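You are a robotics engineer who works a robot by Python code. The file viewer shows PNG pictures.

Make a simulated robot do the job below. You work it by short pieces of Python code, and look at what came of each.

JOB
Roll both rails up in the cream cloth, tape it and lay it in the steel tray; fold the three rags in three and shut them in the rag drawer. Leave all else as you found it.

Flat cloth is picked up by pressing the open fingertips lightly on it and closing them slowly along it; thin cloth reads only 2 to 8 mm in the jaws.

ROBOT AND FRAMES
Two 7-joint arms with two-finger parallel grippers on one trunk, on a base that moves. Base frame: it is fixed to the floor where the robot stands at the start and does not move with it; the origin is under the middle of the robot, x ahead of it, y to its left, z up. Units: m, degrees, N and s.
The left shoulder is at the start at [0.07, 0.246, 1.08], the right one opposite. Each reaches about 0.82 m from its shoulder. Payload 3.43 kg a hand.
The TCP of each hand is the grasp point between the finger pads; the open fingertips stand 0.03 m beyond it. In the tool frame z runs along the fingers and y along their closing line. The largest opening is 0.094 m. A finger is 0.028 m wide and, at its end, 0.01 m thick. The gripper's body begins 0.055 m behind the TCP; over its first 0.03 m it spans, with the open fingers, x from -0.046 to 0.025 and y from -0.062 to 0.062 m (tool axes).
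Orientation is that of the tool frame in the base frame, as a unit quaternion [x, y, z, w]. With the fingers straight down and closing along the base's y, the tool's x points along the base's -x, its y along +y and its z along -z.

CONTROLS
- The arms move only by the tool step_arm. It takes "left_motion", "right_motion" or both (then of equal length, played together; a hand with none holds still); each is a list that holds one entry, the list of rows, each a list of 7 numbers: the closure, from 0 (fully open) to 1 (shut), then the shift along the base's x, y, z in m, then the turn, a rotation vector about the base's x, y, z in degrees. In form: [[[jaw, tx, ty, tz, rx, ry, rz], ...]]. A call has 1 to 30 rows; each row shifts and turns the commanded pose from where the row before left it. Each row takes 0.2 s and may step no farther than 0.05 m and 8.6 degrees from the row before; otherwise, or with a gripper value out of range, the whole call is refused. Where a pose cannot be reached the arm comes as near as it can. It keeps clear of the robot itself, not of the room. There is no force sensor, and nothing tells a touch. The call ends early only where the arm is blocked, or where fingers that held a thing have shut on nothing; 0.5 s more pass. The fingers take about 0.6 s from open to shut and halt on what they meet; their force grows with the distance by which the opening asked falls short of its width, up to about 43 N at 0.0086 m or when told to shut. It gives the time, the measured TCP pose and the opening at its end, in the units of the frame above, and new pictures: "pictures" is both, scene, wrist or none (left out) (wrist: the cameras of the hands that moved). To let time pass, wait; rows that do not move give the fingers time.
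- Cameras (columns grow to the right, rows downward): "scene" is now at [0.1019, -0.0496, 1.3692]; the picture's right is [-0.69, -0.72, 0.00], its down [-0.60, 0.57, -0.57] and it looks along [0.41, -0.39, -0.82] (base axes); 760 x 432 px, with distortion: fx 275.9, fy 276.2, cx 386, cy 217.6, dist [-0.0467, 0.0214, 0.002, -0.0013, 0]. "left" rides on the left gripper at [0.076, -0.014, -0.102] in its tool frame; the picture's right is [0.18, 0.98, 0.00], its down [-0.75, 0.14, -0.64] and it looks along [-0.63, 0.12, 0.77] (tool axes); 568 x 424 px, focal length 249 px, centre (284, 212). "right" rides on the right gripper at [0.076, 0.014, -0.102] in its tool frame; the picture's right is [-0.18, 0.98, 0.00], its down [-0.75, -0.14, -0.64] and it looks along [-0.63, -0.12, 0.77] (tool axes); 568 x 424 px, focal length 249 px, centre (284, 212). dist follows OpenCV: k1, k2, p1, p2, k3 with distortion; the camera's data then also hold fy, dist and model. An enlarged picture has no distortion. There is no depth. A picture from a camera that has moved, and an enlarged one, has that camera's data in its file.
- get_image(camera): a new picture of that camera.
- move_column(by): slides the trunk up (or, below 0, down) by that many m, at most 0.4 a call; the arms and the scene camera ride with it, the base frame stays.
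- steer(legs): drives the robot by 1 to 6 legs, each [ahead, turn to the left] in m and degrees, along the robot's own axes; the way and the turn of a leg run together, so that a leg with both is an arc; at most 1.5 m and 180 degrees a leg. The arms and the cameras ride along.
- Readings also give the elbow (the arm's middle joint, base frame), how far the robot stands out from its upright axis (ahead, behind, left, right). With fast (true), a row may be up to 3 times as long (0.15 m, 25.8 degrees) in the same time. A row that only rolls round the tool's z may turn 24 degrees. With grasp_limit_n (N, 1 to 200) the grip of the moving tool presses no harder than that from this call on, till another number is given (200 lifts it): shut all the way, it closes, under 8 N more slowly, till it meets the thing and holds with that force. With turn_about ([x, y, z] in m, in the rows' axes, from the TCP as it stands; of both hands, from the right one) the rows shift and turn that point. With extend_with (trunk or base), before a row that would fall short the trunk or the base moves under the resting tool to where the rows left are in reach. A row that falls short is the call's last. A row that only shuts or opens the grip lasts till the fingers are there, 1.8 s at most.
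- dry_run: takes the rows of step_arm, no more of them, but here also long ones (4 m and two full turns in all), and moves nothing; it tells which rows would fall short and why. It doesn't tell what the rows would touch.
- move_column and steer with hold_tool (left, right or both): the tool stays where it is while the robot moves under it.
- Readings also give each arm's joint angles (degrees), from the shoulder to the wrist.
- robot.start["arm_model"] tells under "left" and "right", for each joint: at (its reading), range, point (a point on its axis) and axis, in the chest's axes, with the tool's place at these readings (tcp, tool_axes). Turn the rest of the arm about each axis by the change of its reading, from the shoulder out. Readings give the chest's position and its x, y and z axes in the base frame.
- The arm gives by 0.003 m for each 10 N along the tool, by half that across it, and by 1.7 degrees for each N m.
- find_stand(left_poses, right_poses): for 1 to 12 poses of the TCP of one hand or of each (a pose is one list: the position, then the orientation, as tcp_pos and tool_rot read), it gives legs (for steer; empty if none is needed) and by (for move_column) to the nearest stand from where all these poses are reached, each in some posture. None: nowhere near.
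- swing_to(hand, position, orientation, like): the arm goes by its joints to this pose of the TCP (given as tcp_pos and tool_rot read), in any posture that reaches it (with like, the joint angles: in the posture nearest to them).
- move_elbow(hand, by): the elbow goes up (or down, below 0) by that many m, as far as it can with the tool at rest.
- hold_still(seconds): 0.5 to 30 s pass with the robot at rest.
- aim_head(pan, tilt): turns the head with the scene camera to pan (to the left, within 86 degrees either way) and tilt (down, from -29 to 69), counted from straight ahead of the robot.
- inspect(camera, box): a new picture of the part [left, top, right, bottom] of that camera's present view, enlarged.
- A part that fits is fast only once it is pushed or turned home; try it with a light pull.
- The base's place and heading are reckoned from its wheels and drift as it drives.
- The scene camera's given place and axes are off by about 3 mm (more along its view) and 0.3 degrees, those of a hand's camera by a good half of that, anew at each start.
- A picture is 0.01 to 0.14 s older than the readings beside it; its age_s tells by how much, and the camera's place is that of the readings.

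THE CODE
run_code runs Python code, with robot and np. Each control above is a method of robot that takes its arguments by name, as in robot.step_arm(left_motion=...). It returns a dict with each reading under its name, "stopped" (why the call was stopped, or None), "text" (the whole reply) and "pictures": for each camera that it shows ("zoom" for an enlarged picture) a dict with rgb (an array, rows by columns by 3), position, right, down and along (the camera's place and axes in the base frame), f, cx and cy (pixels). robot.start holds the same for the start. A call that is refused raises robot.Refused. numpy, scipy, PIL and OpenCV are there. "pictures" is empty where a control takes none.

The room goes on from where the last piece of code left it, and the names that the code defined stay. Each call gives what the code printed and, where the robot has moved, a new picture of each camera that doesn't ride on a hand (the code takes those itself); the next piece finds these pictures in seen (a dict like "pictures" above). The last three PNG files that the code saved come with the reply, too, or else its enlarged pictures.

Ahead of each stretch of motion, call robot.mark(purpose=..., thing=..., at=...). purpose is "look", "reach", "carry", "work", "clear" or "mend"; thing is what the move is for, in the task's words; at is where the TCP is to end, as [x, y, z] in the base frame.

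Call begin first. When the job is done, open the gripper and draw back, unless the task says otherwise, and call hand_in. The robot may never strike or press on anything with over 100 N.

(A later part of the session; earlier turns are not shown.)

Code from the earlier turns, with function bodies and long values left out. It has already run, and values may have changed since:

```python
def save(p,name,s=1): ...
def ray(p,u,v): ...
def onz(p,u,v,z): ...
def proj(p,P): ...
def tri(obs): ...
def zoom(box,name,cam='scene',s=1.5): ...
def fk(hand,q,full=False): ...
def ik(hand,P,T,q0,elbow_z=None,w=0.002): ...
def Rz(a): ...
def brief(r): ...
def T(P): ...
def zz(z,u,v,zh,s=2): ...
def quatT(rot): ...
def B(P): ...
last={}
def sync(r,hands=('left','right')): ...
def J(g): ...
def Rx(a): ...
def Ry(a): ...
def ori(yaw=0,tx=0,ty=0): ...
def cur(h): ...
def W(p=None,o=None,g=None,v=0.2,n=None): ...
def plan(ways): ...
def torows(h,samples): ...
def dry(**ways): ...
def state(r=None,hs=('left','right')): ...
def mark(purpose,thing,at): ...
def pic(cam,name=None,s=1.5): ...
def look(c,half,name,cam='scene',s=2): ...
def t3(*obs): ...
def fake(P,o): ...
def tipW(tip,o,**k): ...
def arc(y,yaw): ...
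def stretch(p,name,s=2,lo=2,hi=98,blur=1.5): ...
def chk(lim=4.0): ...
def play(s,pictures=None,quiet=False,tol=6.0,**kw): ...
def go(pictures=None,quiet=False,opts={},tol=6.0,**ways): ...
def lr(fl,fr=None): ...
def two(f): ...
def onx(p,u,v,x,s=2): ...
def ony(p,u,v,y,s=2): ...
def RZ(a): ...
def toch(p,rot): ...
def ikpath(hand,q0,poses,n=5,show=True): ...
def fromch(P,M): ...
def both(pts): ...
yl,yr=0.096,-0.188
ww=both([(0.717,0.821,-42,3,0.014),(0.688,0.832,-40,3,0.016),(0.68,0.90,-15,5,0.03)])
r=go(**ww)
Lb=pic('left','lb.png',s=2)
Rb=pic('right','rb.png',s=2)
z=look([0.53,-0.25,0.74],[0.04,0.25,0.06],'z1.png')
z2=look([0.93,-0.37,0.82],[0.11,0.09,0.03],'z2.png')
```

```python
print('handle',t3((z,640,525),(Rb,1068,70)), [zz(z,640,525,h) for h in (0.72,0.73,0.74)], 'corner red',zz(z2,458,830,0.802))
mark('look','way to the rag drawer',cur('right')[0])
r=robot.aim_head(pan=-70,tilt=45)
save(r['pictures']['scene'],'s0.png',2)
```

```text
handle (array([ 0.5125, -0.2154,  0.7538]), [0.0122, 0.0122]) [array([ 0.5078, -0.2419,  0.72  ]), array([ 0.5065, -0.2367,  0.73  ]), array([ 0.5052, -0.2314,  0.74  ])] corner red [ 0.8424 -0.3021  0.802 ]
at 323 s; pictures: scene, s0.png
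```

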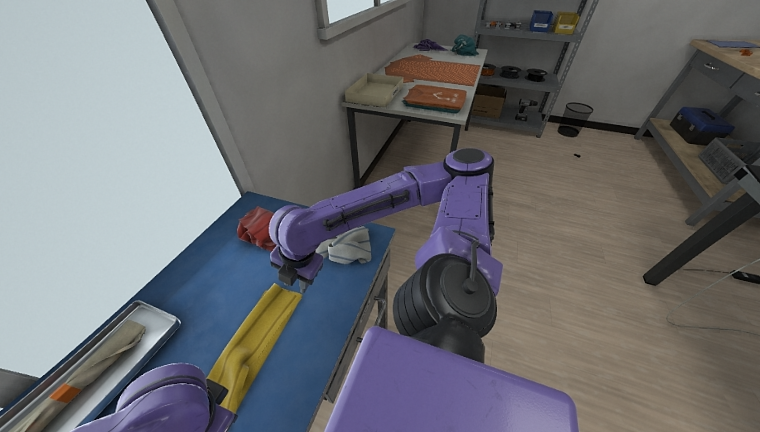

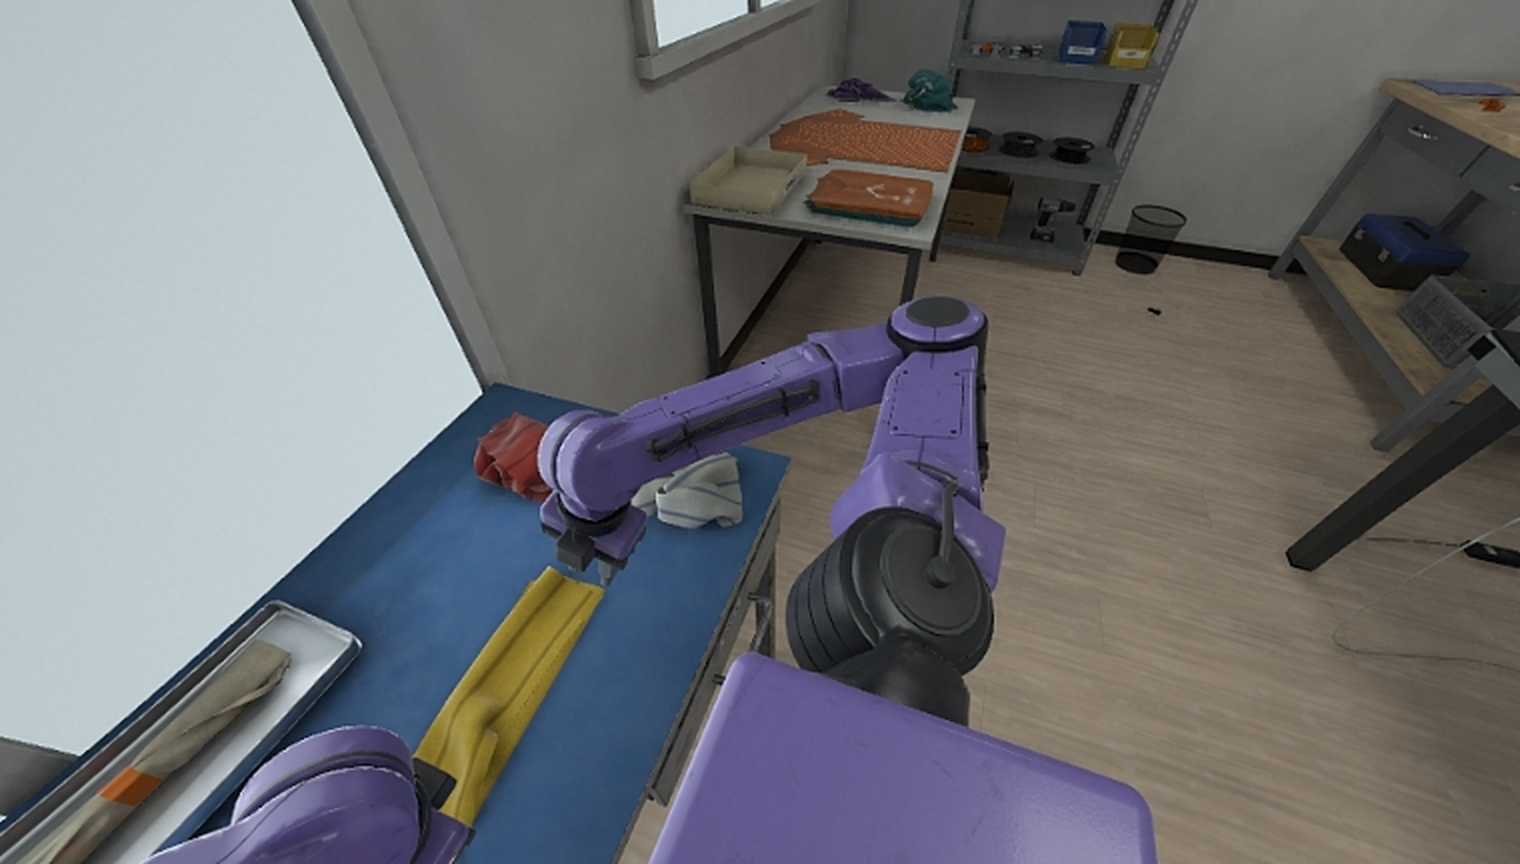

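```python
def simlegs(x,y,h,legs):
    for a,t in legs:
        n=50
        for i in range(n):
            h+=t/n/2; x+=a/n*np.cos(np.radians(h)); y+=a/n*np.sin(np.radians(h)); h+=t/n/2
    return x,y,h
legs=[[-0.11,76],[-0.275,0],[0.045,-76]]
print(simlegs(0.294,0.145,0,legs))
mark('reach','rag drawer',[0.58,-0.50,0.93])
r=robot.aim_head(pan=0,tilt=60)
r=robot.steer(legs=legs)
print(r['stopped'],r['robot x, y, heading']); sync(r); state(r)
S=r['pictures']['scene']; save(S,'s0.png',2)
```

```text
(np.float64(0.1799227126719791), np.float64(-0.1589804921896069), 6.439293542825908e-15)
None [0.1135, -0.2052, -18.2]
t=333.4 left at [ 0.5404 -0.2166  0.9298] err [0. 0. 0.] mm 0.0deg gap 0.0298 q [115.6, 5.9, 63.8, 114.3, -69.5, -74.2, 37.5] el [0.5106 0.0777 1.275 ] chest z 1.1608
t=333.4 right at [ 0.549  -0.4995  0.9283] err [0. 0. 0.] mm 0.0deg gap 0.0302 q [112.2, 94.6, 58.1, 137.4, -83.6, -87.6, -19.1] el [ 0.2345 -0.7021  1.147 ] chest z 1.1608
at 333 s; pictures: scene, s0.png
```

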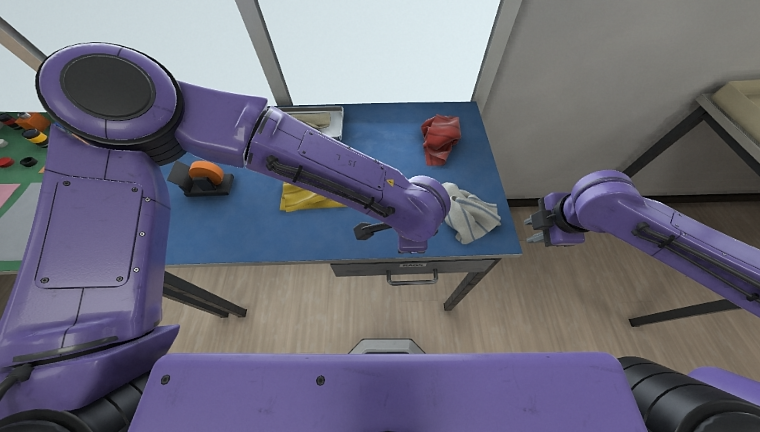

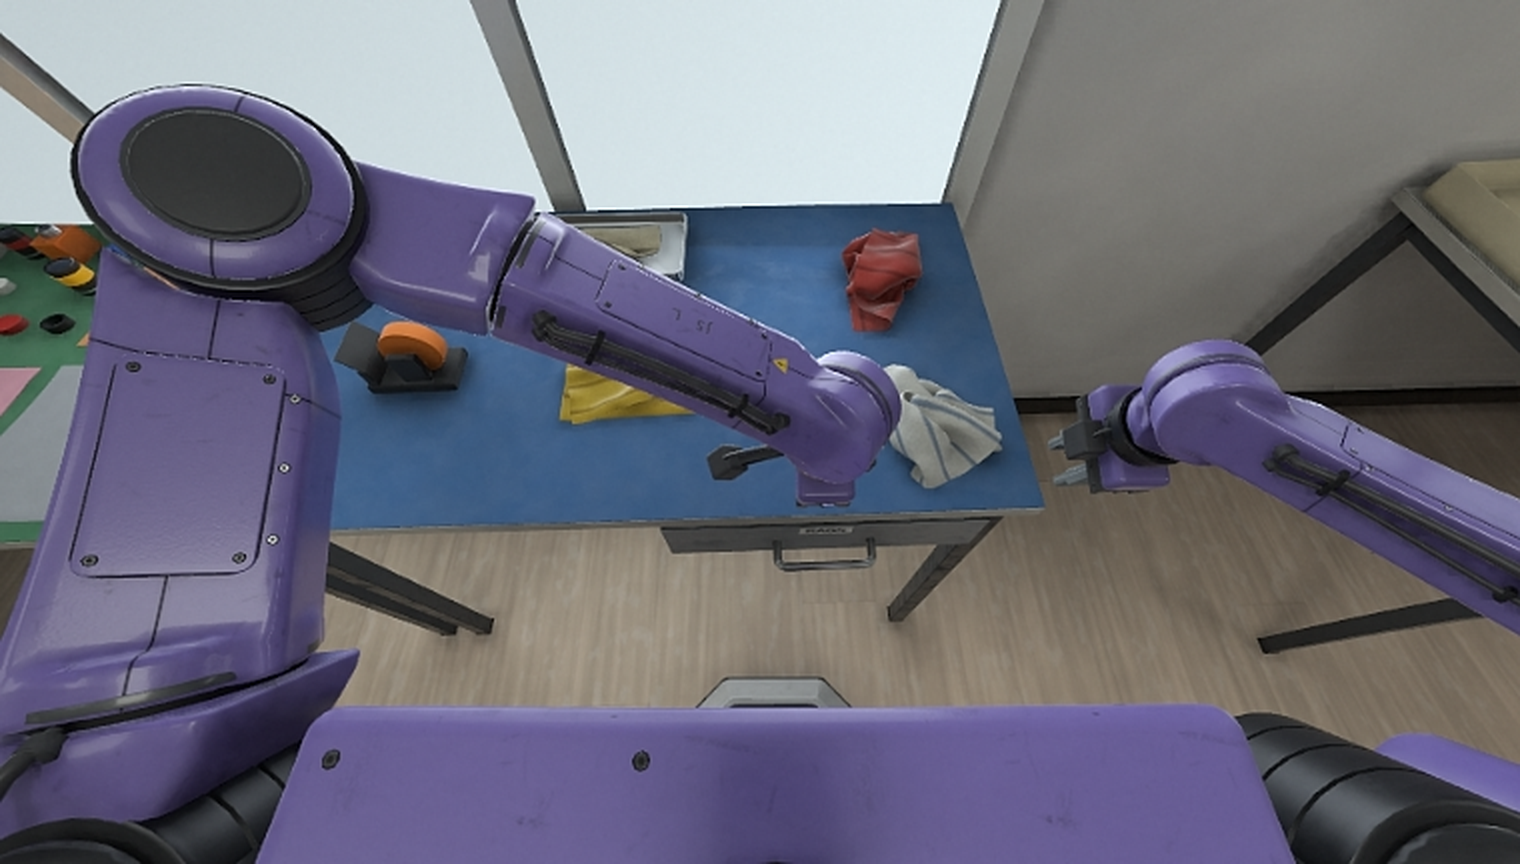

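```python
a=zz(S,335,528,0.8); b=zz(S,1044,508,0.8); c=zz(S,585,211,0.8); d=zz(S,950,203,0.8)
print(a,b,c,d,np.degrees(np.arctan2(a[0]-b[0],a[1]-b[1])),np.degrees(np.arctan2(c[0]-d[0],c[1]-d[1])), T(np.array([0.1135,-0.2052,0])))
z=look([0.53,-0.25,0.75],[0.04,0.27,0.06],'z1.png')
Lb=pic('left','lb.png',s=2);Rb=pic('right','rb.png',s=2)
```

```text
[0.5337 0.375  0.8   ] [ 0.5424 -0.5169  0.8   ] [1.1251 0.1505 0.8   ] [ 1.1348 -0.5073  0.8   ] -0.5583148330851858 -0.8468166157633479 [ 0.1685 -0.163   0.    ]
at 333 s; pictures: z1.png, lb.png, rb.png
```

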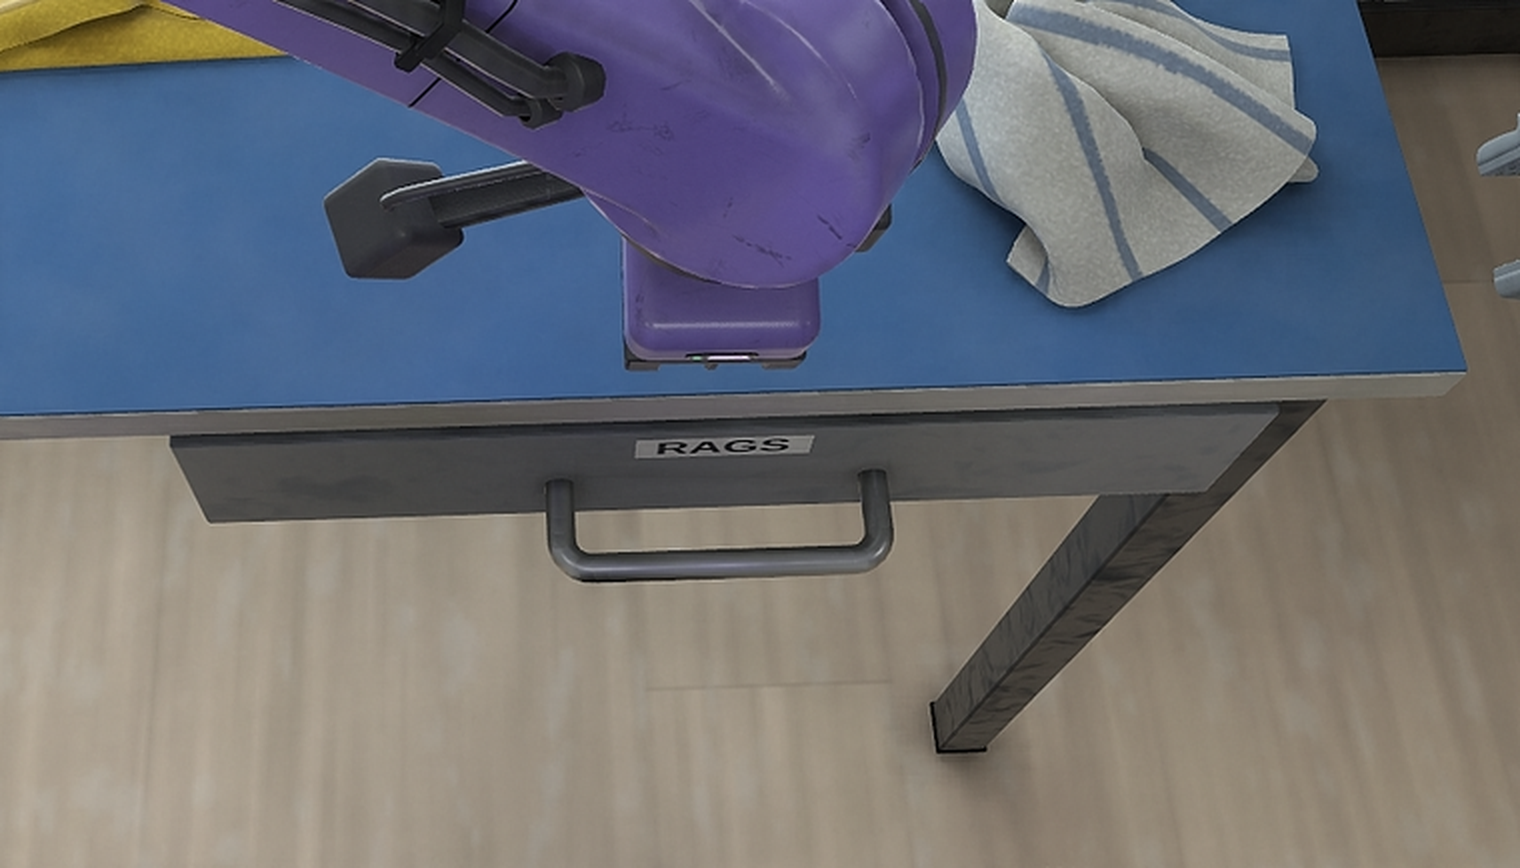

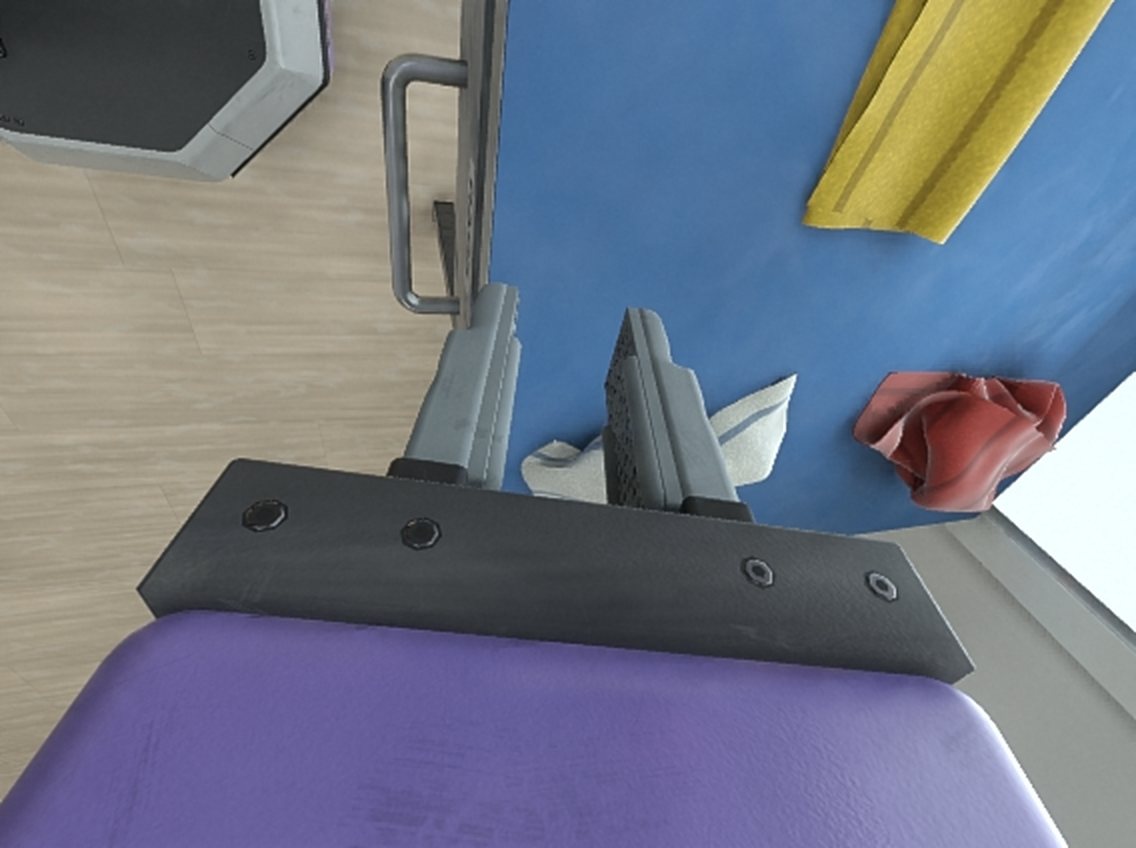

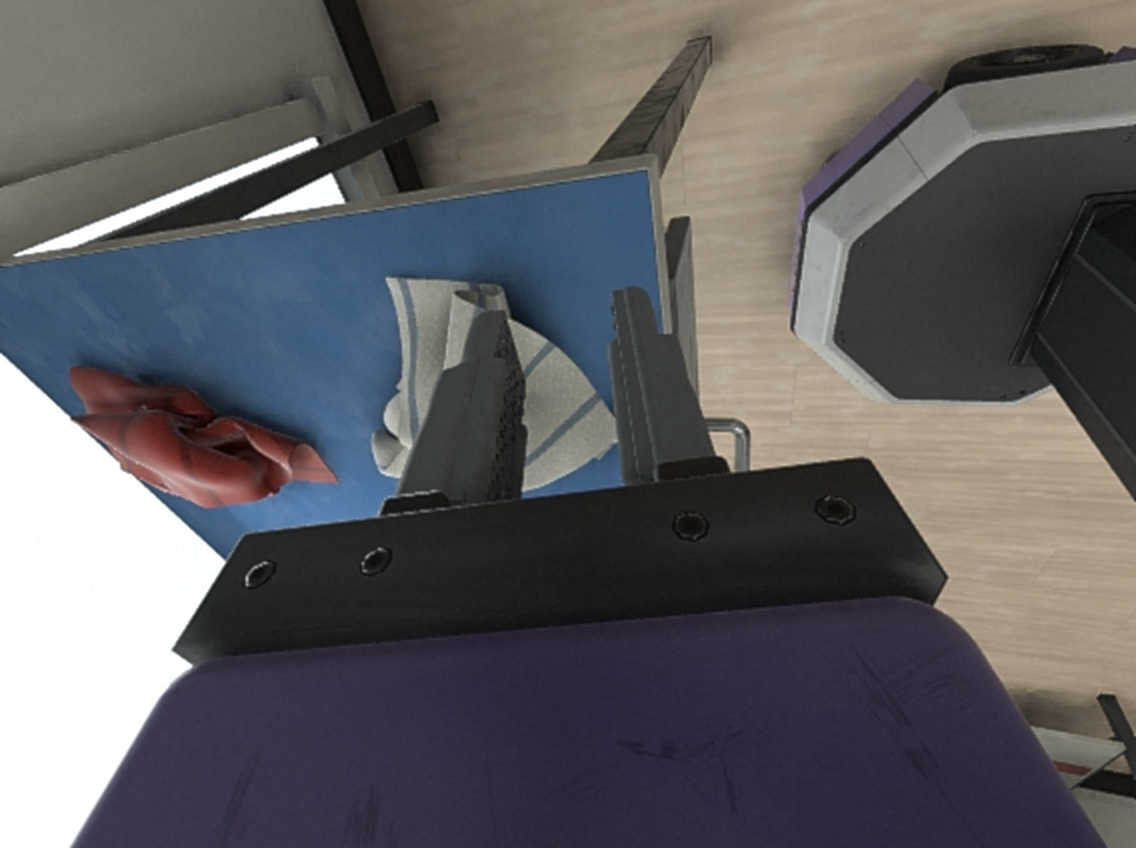

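```python
TH=-16.35; sync(r)
print('edge',zz(S,335,528,0.8),zz(S,1044,508,0.8),zz(Lb,507,20,0.8),zz(Lb,491,270,0.8),zz(Rb,648,170,0.8),'axis',T(np.array([0.1135,-0.2052,0])))
print('postL',t3((z,559,487),(Lb,466,73)),'postR',t3((z,872,477),(Lb,459,305),(Rb,706,425)))
print('bendL',t3((z,569,560),(Lb,396,72)),'bendR',t3((z,873,553),(Lb,407,300),(Rb,741,430)))
print('front top R',t3((z,1279,410),(Rb,691,217)))
for u,v in ((170,442),(209,523),(1208,491),(1279,412)): print(onx(z,u,v,0.534))
print(cur('left')[0],cur('right')[0])
```

```text
edge [0.5379 0.3689 0.8   ] [ 0.5365 -0.5231  0.8   ] [ 0.537  -0.1522  0.8   ] [ 0.5376 -0.2457  0.8   ] [ 0.5407 -0.5245  0.8   ] axis [ 0.1667 -0.165   0.    ]
postL (array([ 0.5345, -0.1826,  0.7059]), [0.002, 0.002]) postR (array([ 0.5313, -0.3114,  0.7158]), [0.0017, 0.0018, 0.0018])
bendL (array([ 0.4994, -0.1852,  0.72  ]), [0.002, 0.002]) bendR (array([ 0.5008, -0.3081,  0.7165]), [0.0016, 0.002, 0.0025])
front top R (array([ 0.5386, -0.479 ,  0.7391]), [0.0085, 0.0085])
[ 0.534  -0.0354  0.7755]
[ 0.534  -0.0348  0.677 ]
[ 0.534  -0.4643  0.6786]
[ 0.534  -0.4626  0.7718]
[ 0.5379 -0.2227  0.9298] [ 0.5433 -0.5057  0.9283]
at 333 s; pictures: none, as the robot has not moved
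```

```python
oh=ori(90,ty=-25); dh=oh.apply([0,0,1])
bar=np.array([0.498,-0.255,0.720])
pre=bar-0.045*dh
wr=[tipW([0.50,-0.38,0.87],ori(90,ty=-15),g=0.028,n=4),tipW(pre,oh,n=5)]
wl=[tipW([0.63,-0.06,0.91],ori(-90,ty=-8),g=0.04,n=4),tipW([0.735,0.075,0.89],ori(-90),n=5)]
print(dry(left=wl,right=wr))
print(dry(right=wr+[tipW(bar+0.015*dh,oh),tipW([0.40,-0.255,0.705],ori(90,ty=-10)),tipW([0.25,-0.255,0.705],ori(90,ty=10))]))
q=ikpath('right',last['right_joint angles'],[([0.55,-0.5,0.9],ori(90,ty=-15)),([0.50,-0.38,0.87],ori(90,ty=-15)),(pre,oh),([0.40,-0.255,0.705],ori(90,ty=-10)),([0.25,-0.255,0.705],ori(90,ty=10))],n=2)
```

```text
dry 10 rows: right hand would fall short: row 3, 4, 5, 6 (row 3: joint 4 at its end (1 is at the shoulder); short by 0.018 m and 0.0 degrees; another posture of the arm reaches the last pose; with extend_with the robot looks for a place from which the rows are in reach)
None
dry 18 rows: right hand would fall short: row 2, 3, 4, 5, 18 (row 2: joint 4 at its end (1 is at the shoulder); short by 0.005 m and 0.0 degrees; another posture of the arm reaches the last pose; with extend_with the robot looks for a place from which the rows are in reach)
None
[ 0.525 -0.44   0.885] [ 157.    4.   -4.  143. -163.   -0.   66.] 4.6 [ 0.21 -0.27  0.25]
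[ 0.5  -0.38  0.87] [ 154.   -7.    9.  143. -163.   -2.   84.] 15.6 [ 0.22 -0.2   0.24]
[ 0.489 -0.318  0.815] [ 143.  -22.   23.  143. -154.  -26.  108.] 4.2 [ 0.25 -0.13  0.2 ]
[ 0.479 -0.255  0.761] [ 123.  -22.   30.  134. -127.  -50.   96.] 0.0 [ 0.3  -0.12  0.12]
[ 0.439 -0.255  0.733] [ 117.  -22.   29.  133. -128.  -47.   94.] 0.0 [ 0.32 -0.12  0.1 ]
[ 0.4   -0.255  0.705] [ 111.  -22.   27.  131. -129.  -43.   92.] 0.0 [ 0.33 -0.13  0.07]
[ 0.325 -0.255  0.705] [ 107.  -22.   30.  134. -128.  -40.   91.] 0.0 [ 0.33 -0.12  0.05]
[ 0.25  -0.255  0.705] [ 100.  -22.   31.  136. -127.  -38.   91.] 0.0 [ 0.33 -0.12  0.02]
at 333 s; pictures: scene
```

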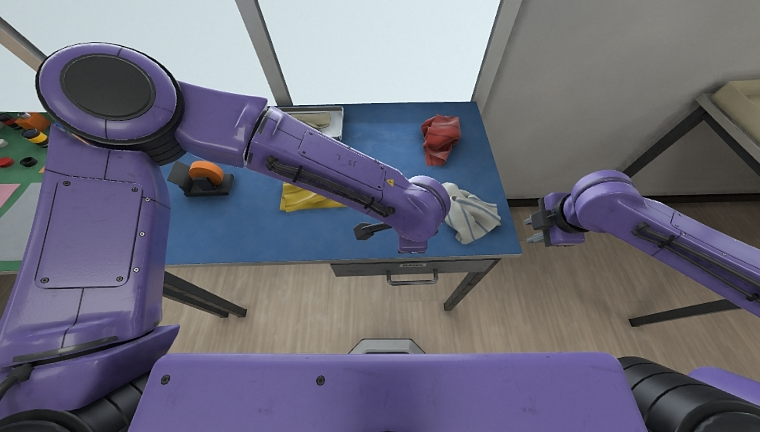

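```python
mark('reach','rag drawer handle',pre-0.03*dh)
r=robot.move_column(by=0.07); sync(r); state(r)
wr=[tipW([0.52,-0.34,0.88],ori(90,ty=-2),g=0.028,n=5),tipW([0.49,-0.275,0.81],ori(90,ty=-12),n=3),tipW(pre,oh,n=3)]
wl=[tipW([0.64,-0.05,0.94],ori(-90,ty=-8),g=0.04,n=5),tipW([0.70,0.03,0.91],ori(-90,ty=-3),n=3),tipW([0.735,0.075,0.89],ori(-90),n=3)]
print(dry(left=wl,right=wr))
print(dry(right=wr+[tipW(bar+0.015*dh,oh),tipW([0.40,-0.255,0.705],ori(90,ty=-10)),tipW([0.25,-0.255,0.705],ori(90,ty=10))]))
```

```text
t=334.9 left at [ 0.5386 -0.2231  0.9994] err [0. 0. 0.] mm 0.0deg gap 0.0298 q [115.4, 5.8, 63.8, 114.2, -69.6, -74.2, 37.5] el [0.5114 0.0719 1.345 ] chest z 1.2318
t=334.9 right at [ 0.5439 -0.5054  0.9979] err [0. 0. 0.] mm 0.0deg gap 0.0302 q [114.2, 94.5, 55.8, 137.4, -83.8, -87.6, -19.0] el [ 0.2268 -0.7057  1.217 ] chest z 1.2318
dry 12 rows: every row is in reach
None
dry 20 rows: right hand would fall short: row 7, 8, 9 (row 7: the arm would meet the other arm; short by 0.034 m and 3.0 degrees; another posture of the arm reaches the last pose; with extend_with the robot looks for a place from which the rows are in reach)
None
at 335 s; pictures: scene
```

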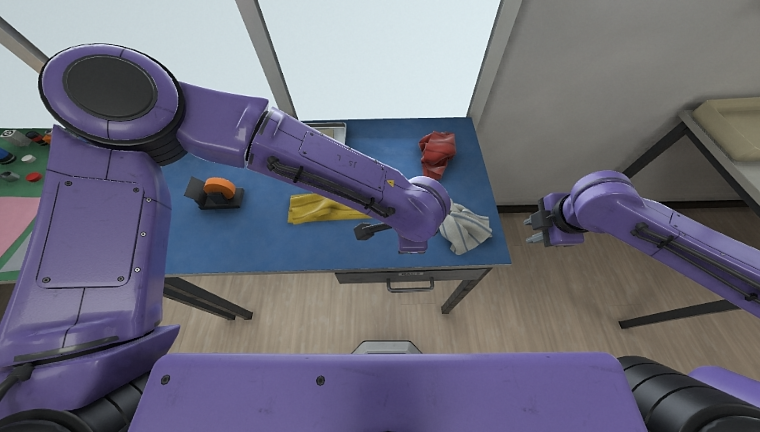

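```python
r=go(left=wl,right=wr,pictures='wrist')
Lb=r['pictures']['left'];Rb=r['pictures']['right']; save(Lb,'lb.png',2); save(Rb,'rb.png',2)
print(dry(right=[tipW(bar+0.015*dh,oh),tipW([0.40,-0.255,0.705],ori(90,ty=-10)),tipW([0.25,-0.255,0.705],ori(90,ty=10))]))
print(np.array(proj(Rb,B(np.array([0.498,-0.25,0.72]))))*2,np.array(proj(Rb,B(np.array([0.498,-0.2,0.72]))))*2,np.array(proj(Rb,B(np.array([0.498,-0.30,0.72]))))*2)
```

```text
t=338.4 left at [0.7341 0.0762 0.9202] err [-0.8746  1.2426  0.2   ] mm 0.3deg gap 0.0399 q [99.9, 41.6, 55.5, 83.8, -57.6, -74.5, -30.3] el [0.4807 0.2442 1.255 ] chest z 1.2311
t=338.4 right at [ 0.466  -0.2557  0.7889] err [-0.2622 -0.7499  0.9269] mm 0.3deg gap 0.0273 q [73.4, 25.5, 48.7, 123.2, -131.6, -88.4, 58.2] el [ 0.4786 -0.5266  1.135 ] chest z 1.2311
dry 9 rows: every row is in reach
None
[[574.1567 290.3432]] [[594.3617 394.5081]] [[545.9539 144.9469]]
at 338 s; pictures: scene, lb.png, rb.png
```

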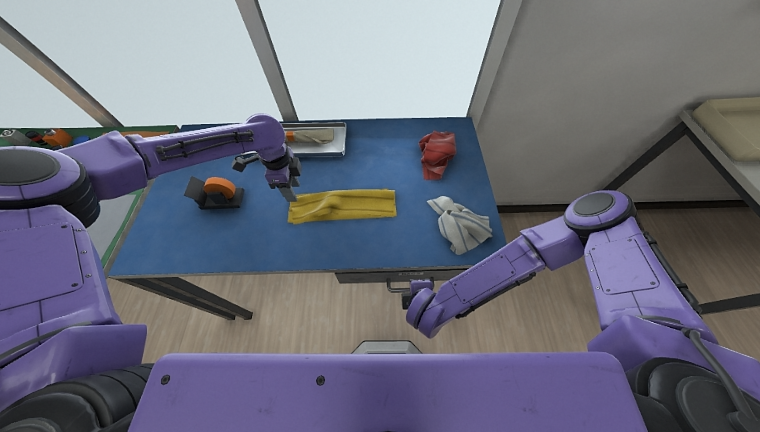

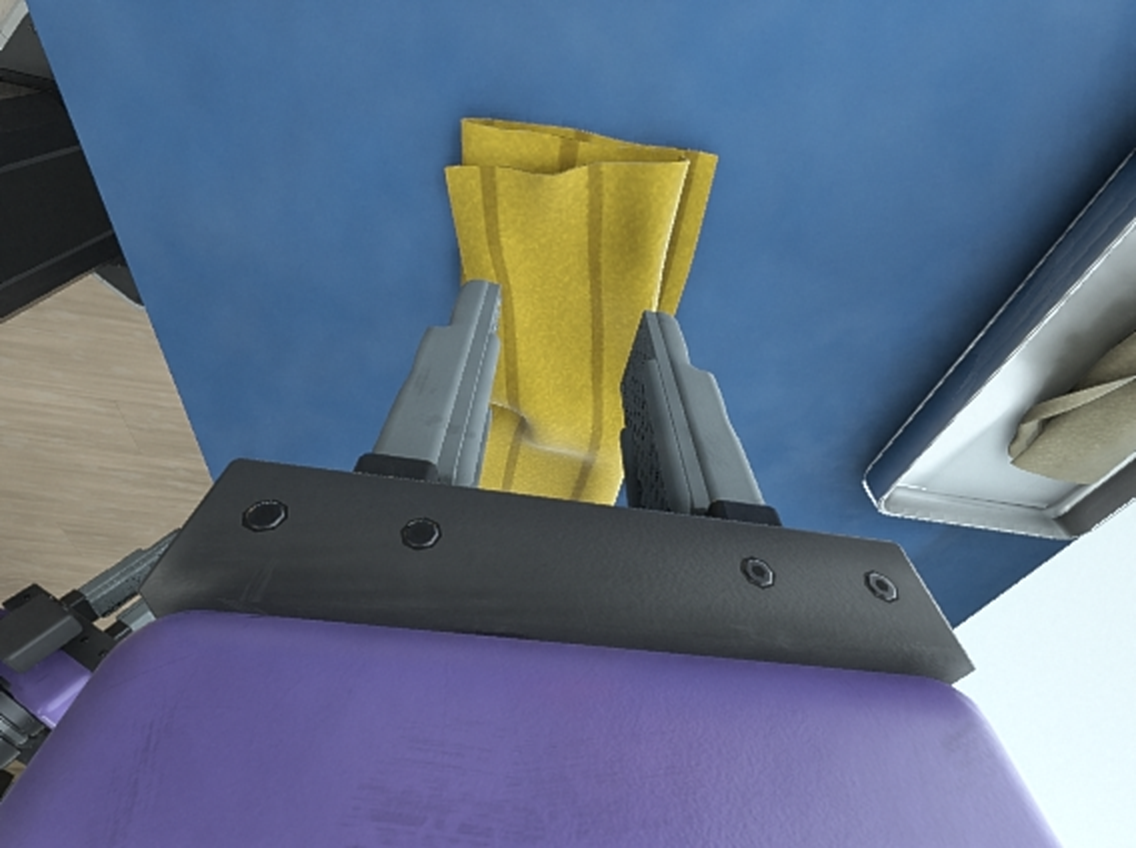

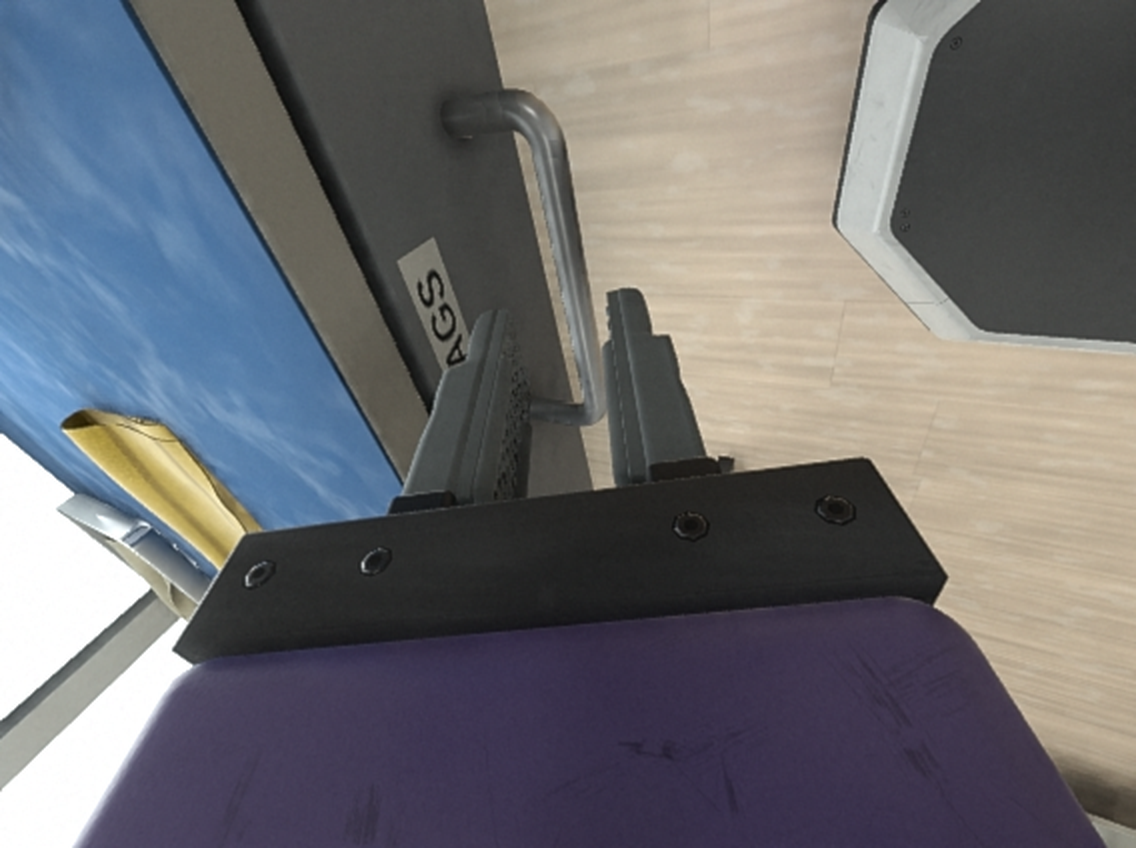

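```python
bar=np.array([0.497,-0.252,0.719]); tg=bar+0.016*dh
r=go(right=[tipW(tg,oh,v=0.1)])
mark('work','rag drawer, pull open',[0.25,-0.252,0.735])
r=go(right=[tipW(tg+[-0.0005,0,0],oh,g=0.0,n=3)],opts=dict(grasp_limit_n=35))
r=go(right=[tipW(tg+[-0.03,0,0],oh,v=0.05)],pictures='wrist',tol=15)
save(r['pictures']['right'],'rb.png',2)
```

```text
t=339.6 right at [ 0.4917 -0.2531  0.7322] err [ 0.6539 -1.1096  0.5117] mm 0.4deg gap 0.0273 q [68.6, 21.7, 47.6, 110.1, -137.0, -78.7, 54.0] el [ 0.4754 -0.5087  1.111 ] chest z 1.2307
t=340.6 right at [ 0.4912 -0.2532  0.7322] err [ 0.646  -1.1544  0.5117] mm 0.4deg gap 0.0118 q [68.8, 21.6, 47.4, 110.2, -137.2, -78.4, 53.7] el [ 0.4764 -0.5085  1.112 ] chest z 1.2308
t=341.8 right at [ 0.4678 -0.2531  0.7321] err [ 6.6698 -1.0592  0.4117] mm 0.8deg gap 0.0118 q [66.9, 21.3, 46.3, 112.7, -138.7, -83.4, 58.4] el [ 0.472  -0.5077  1.103 ] chest z 1.2308
at 342 s; pictures: scene, rb.png
```

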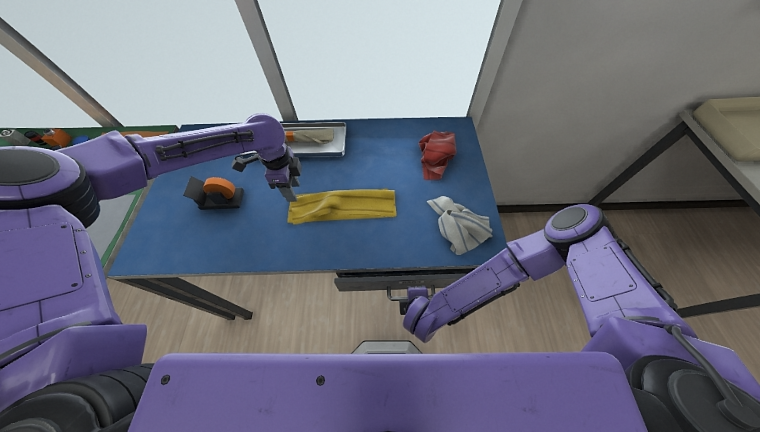

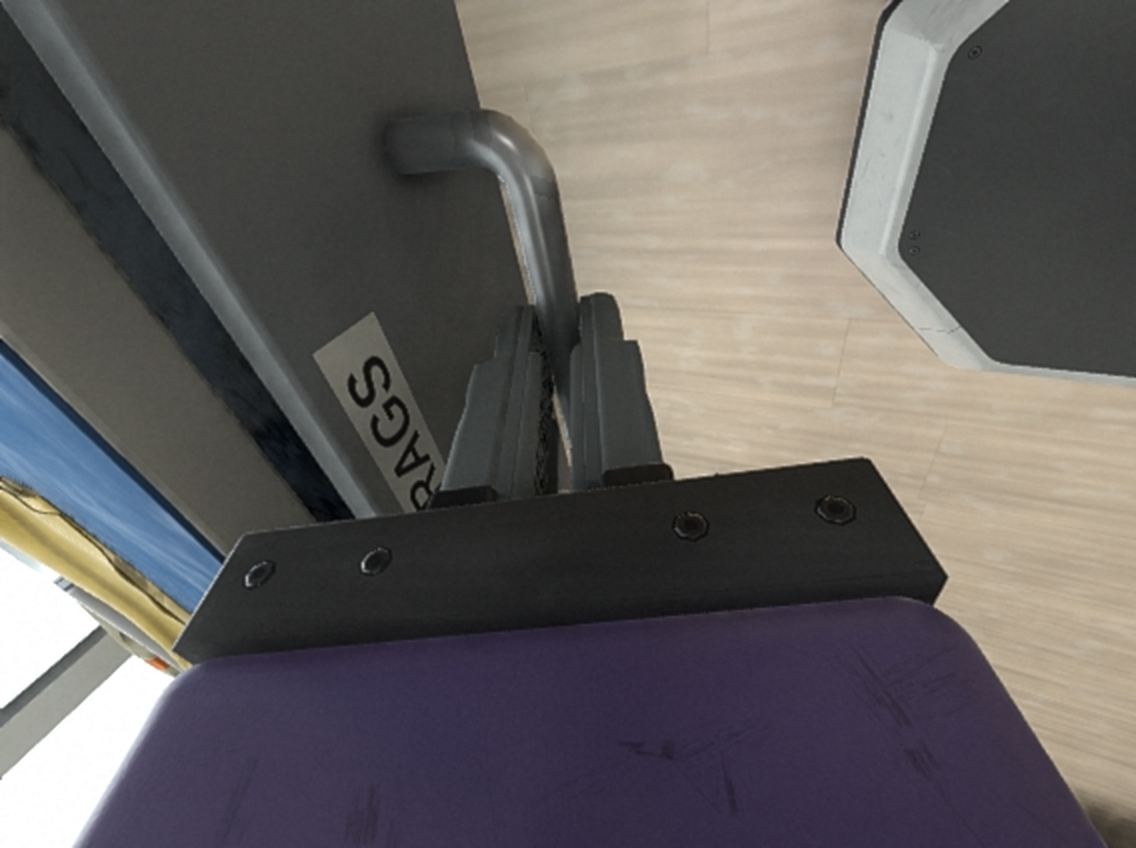

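```python
def hbar(x,ty,**k):
    oo=ori(90,ty=ty); return tipW(np.array([x,-0.252,0.719])+0.016*oo.apply([0,0,1]),oo,**k)
r=go(right=[hbar(0.315,-5,v=0.1)],pictures='wrist',tol=15)
save(r['pictures']['right'],'rb.png',2)
z=look([0.45,-0.25,0.72],[0.1,0.24,0.05],'z1.png')
```

```text
t=343.9 right at [ 0.3192 -0.2531  0.7357] err [ 5.4692 -1.064   2.7533] mm 1.7deg gap 0.0118 q [60.4, 21.0, 44.0, 122.8, -129.8, -85.3, 61.5] el [ 0.4559 -0.5061  1.075 ] chest z 1.2308
at 344 s; pictures: scene, rb.png, z1.png
```

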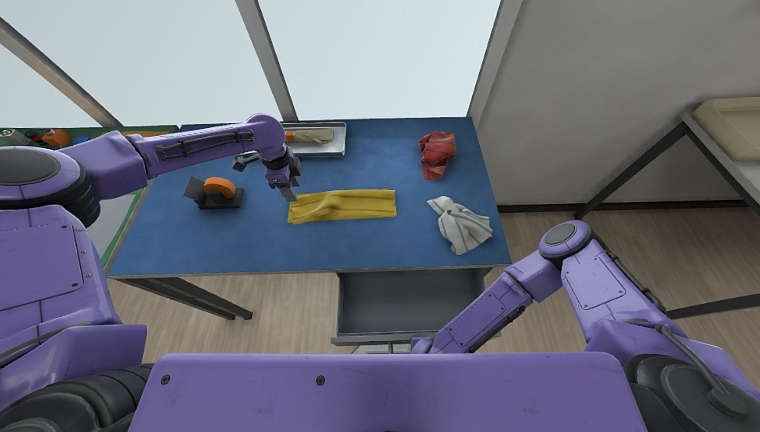

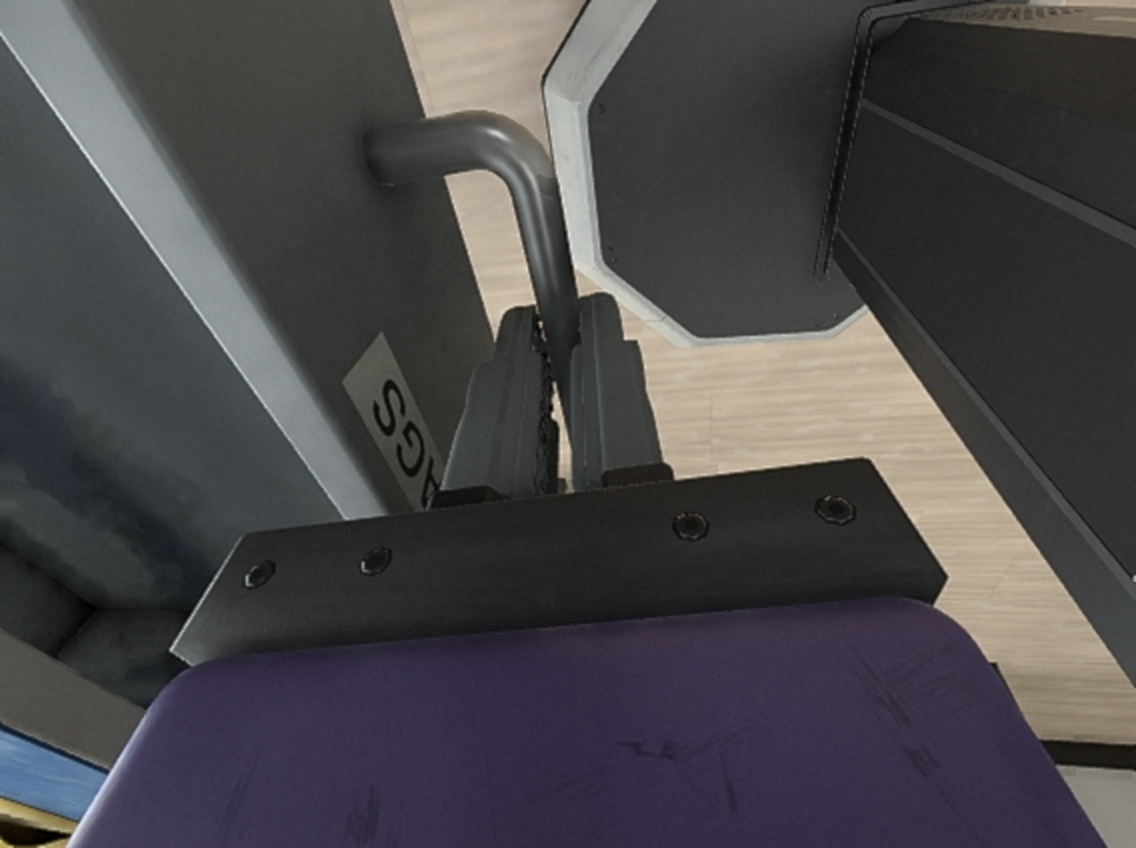

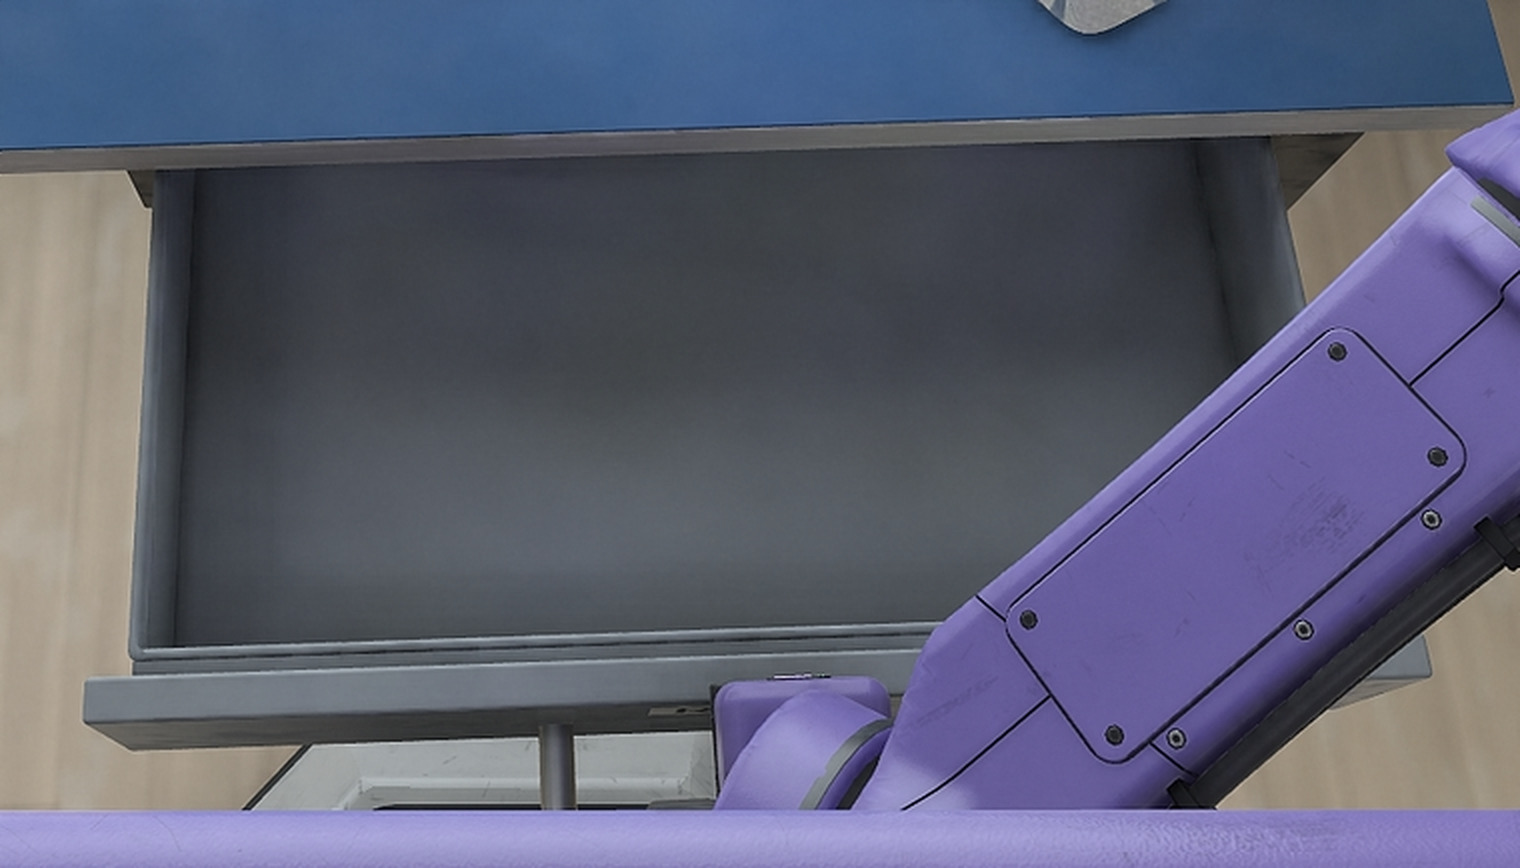

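```python
Rb=r['pictures']['right']
for h in (0.68,0.685,0.69): print(h,'back-left floor corner',zz(Rb,92,610,h),'floor L',zz(z,196,180,h),zz(z,176,640,h),'floor R',zz(z,1196,160,h),zz(z,1238,350,h))
for h in (0.755,0.765,0.773): print(h,'rim',zz(z,140,650,h),zz(z,160,180,h),zz(z,1300,290,h),'front',zz(z,85,680,h),zz(z,83,722,h))
```

```text
0.68 back-left floor corner [ 0.752  -0.0368  0.68  ] floor L [ 0.5647 -0.0493  0.68  ] [ 0.3934 -0.0495  0.68  ] floor R [ 0.5604 -0.4507  0.68  ] [ 0.4846 -0.4526  0.68  ]
0.685 back-left floor corner [ 0.7373 -0.0461  0.685 ] floor L [ 0.563 -0.05   0.685] [ 0.3928 -0.0502  0.685 ] floor R [ 0.5588 -0.449   0.685 ] [ 0.4834 -0.4509  0.685 ]
0.69 back-left floor corner [ 0.7227 -0.0554  0.69  ] floor L [ 0.5613 -0.0507  0.69  ] [ 0.3921 -0.051   0.69  ] floor R [ 0.5571 -0.4473  0.69  ] [ 0.4822 -0.4492  0.69  ]
0.755 rim [ 0.3809 -0.0487  0.755 ] [ 0.5399 -0.047   0.755 ] [ 0.4869 -0.4533  0.755 ] front [ 0.3724 -0.0313  0.755 ] [ 0.3599 -0.0315  0.755 ]
0.765 rim [ 0.3796 -0.0503  0.765 ] [ 0.5365 -0.0486  0.765 ] [ 0.4842 -0.4496  0.765 ] front [ 0.3712 -0.0331  0.765 ] [ 0.3589 -0.0333  0.765 ]
0.773 rim [ 0.3786 -0.0515  0.773 ] [ 0.5338 -0.0499  0.773 ] [ 0.482  -0.4466  0.773 ] front [ 0.3703 -0.0346  0.773 ] [ 0.3581 -0.0348  0.773 ]
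at 344 s; pictures: none, as the robot has not moved
```

```python
r=go(right=[hbar(0.275,0,v=0.08)],tol=12)
ex=T(np.array(r['right_tcp_pos']))[0]-cur('right')[0][0]; print(ex)
if ex<0.008:
    r=go(right=[hbar(0.26,2,v=0.04)],tol=15)
    ex=T(np.array(r['right_tcp_pos']))[0]-cur('right')[0][0]; print(ex)
    if ex<0.008:
        r=go(right=[hbar(0.248,3,v=0.04)],tol=15)
z=look([0.45,-0.25,0.72],[0.13,0.24,0.05],'z1.png')
z2=look([0.74,-0.05,0.81],[0.07,0.19,0.01],'z2.png')
```

```text
t=345.0 right at [ 0.2811 -0.253   0.7358] err [ 6.0889 -1.0038  2.8   ] mm 1.2deg gap 0.0118 q [57.7, 20.8, 43.6, 123.8, -128.4, -84.3, 61.3] el [ 0.4484 -0.5052  1.064 ] chest z 1.2309
0.006088858511996531
t=346.1 right at [ 0.2656 -0.2529  0.7357] err [ 5.1602 -0.948   2.7085] mm 1.4deg gap 0.0118 q [56.6, 20.2, 43.1, 123.9, -127.8, -84.1, 61.9] el [ 0.4465 -0.5026  1.06  ] chest z 1.2309
0.005160159142112208
t=346.9 right at [ 0.2547 -0.2529  0.7356] err [ 5.968  -0.9291  2.6192] mm 1.5deg gap 0.0118 q [55.8, 19.6, 42.6, 124.1, -127.8, -84.4, 62.8] el [ 0.4447 -0.5     1.056 ] chest z 1.2309
at 347 s; pictures: scene, z1.png, z2.png
```

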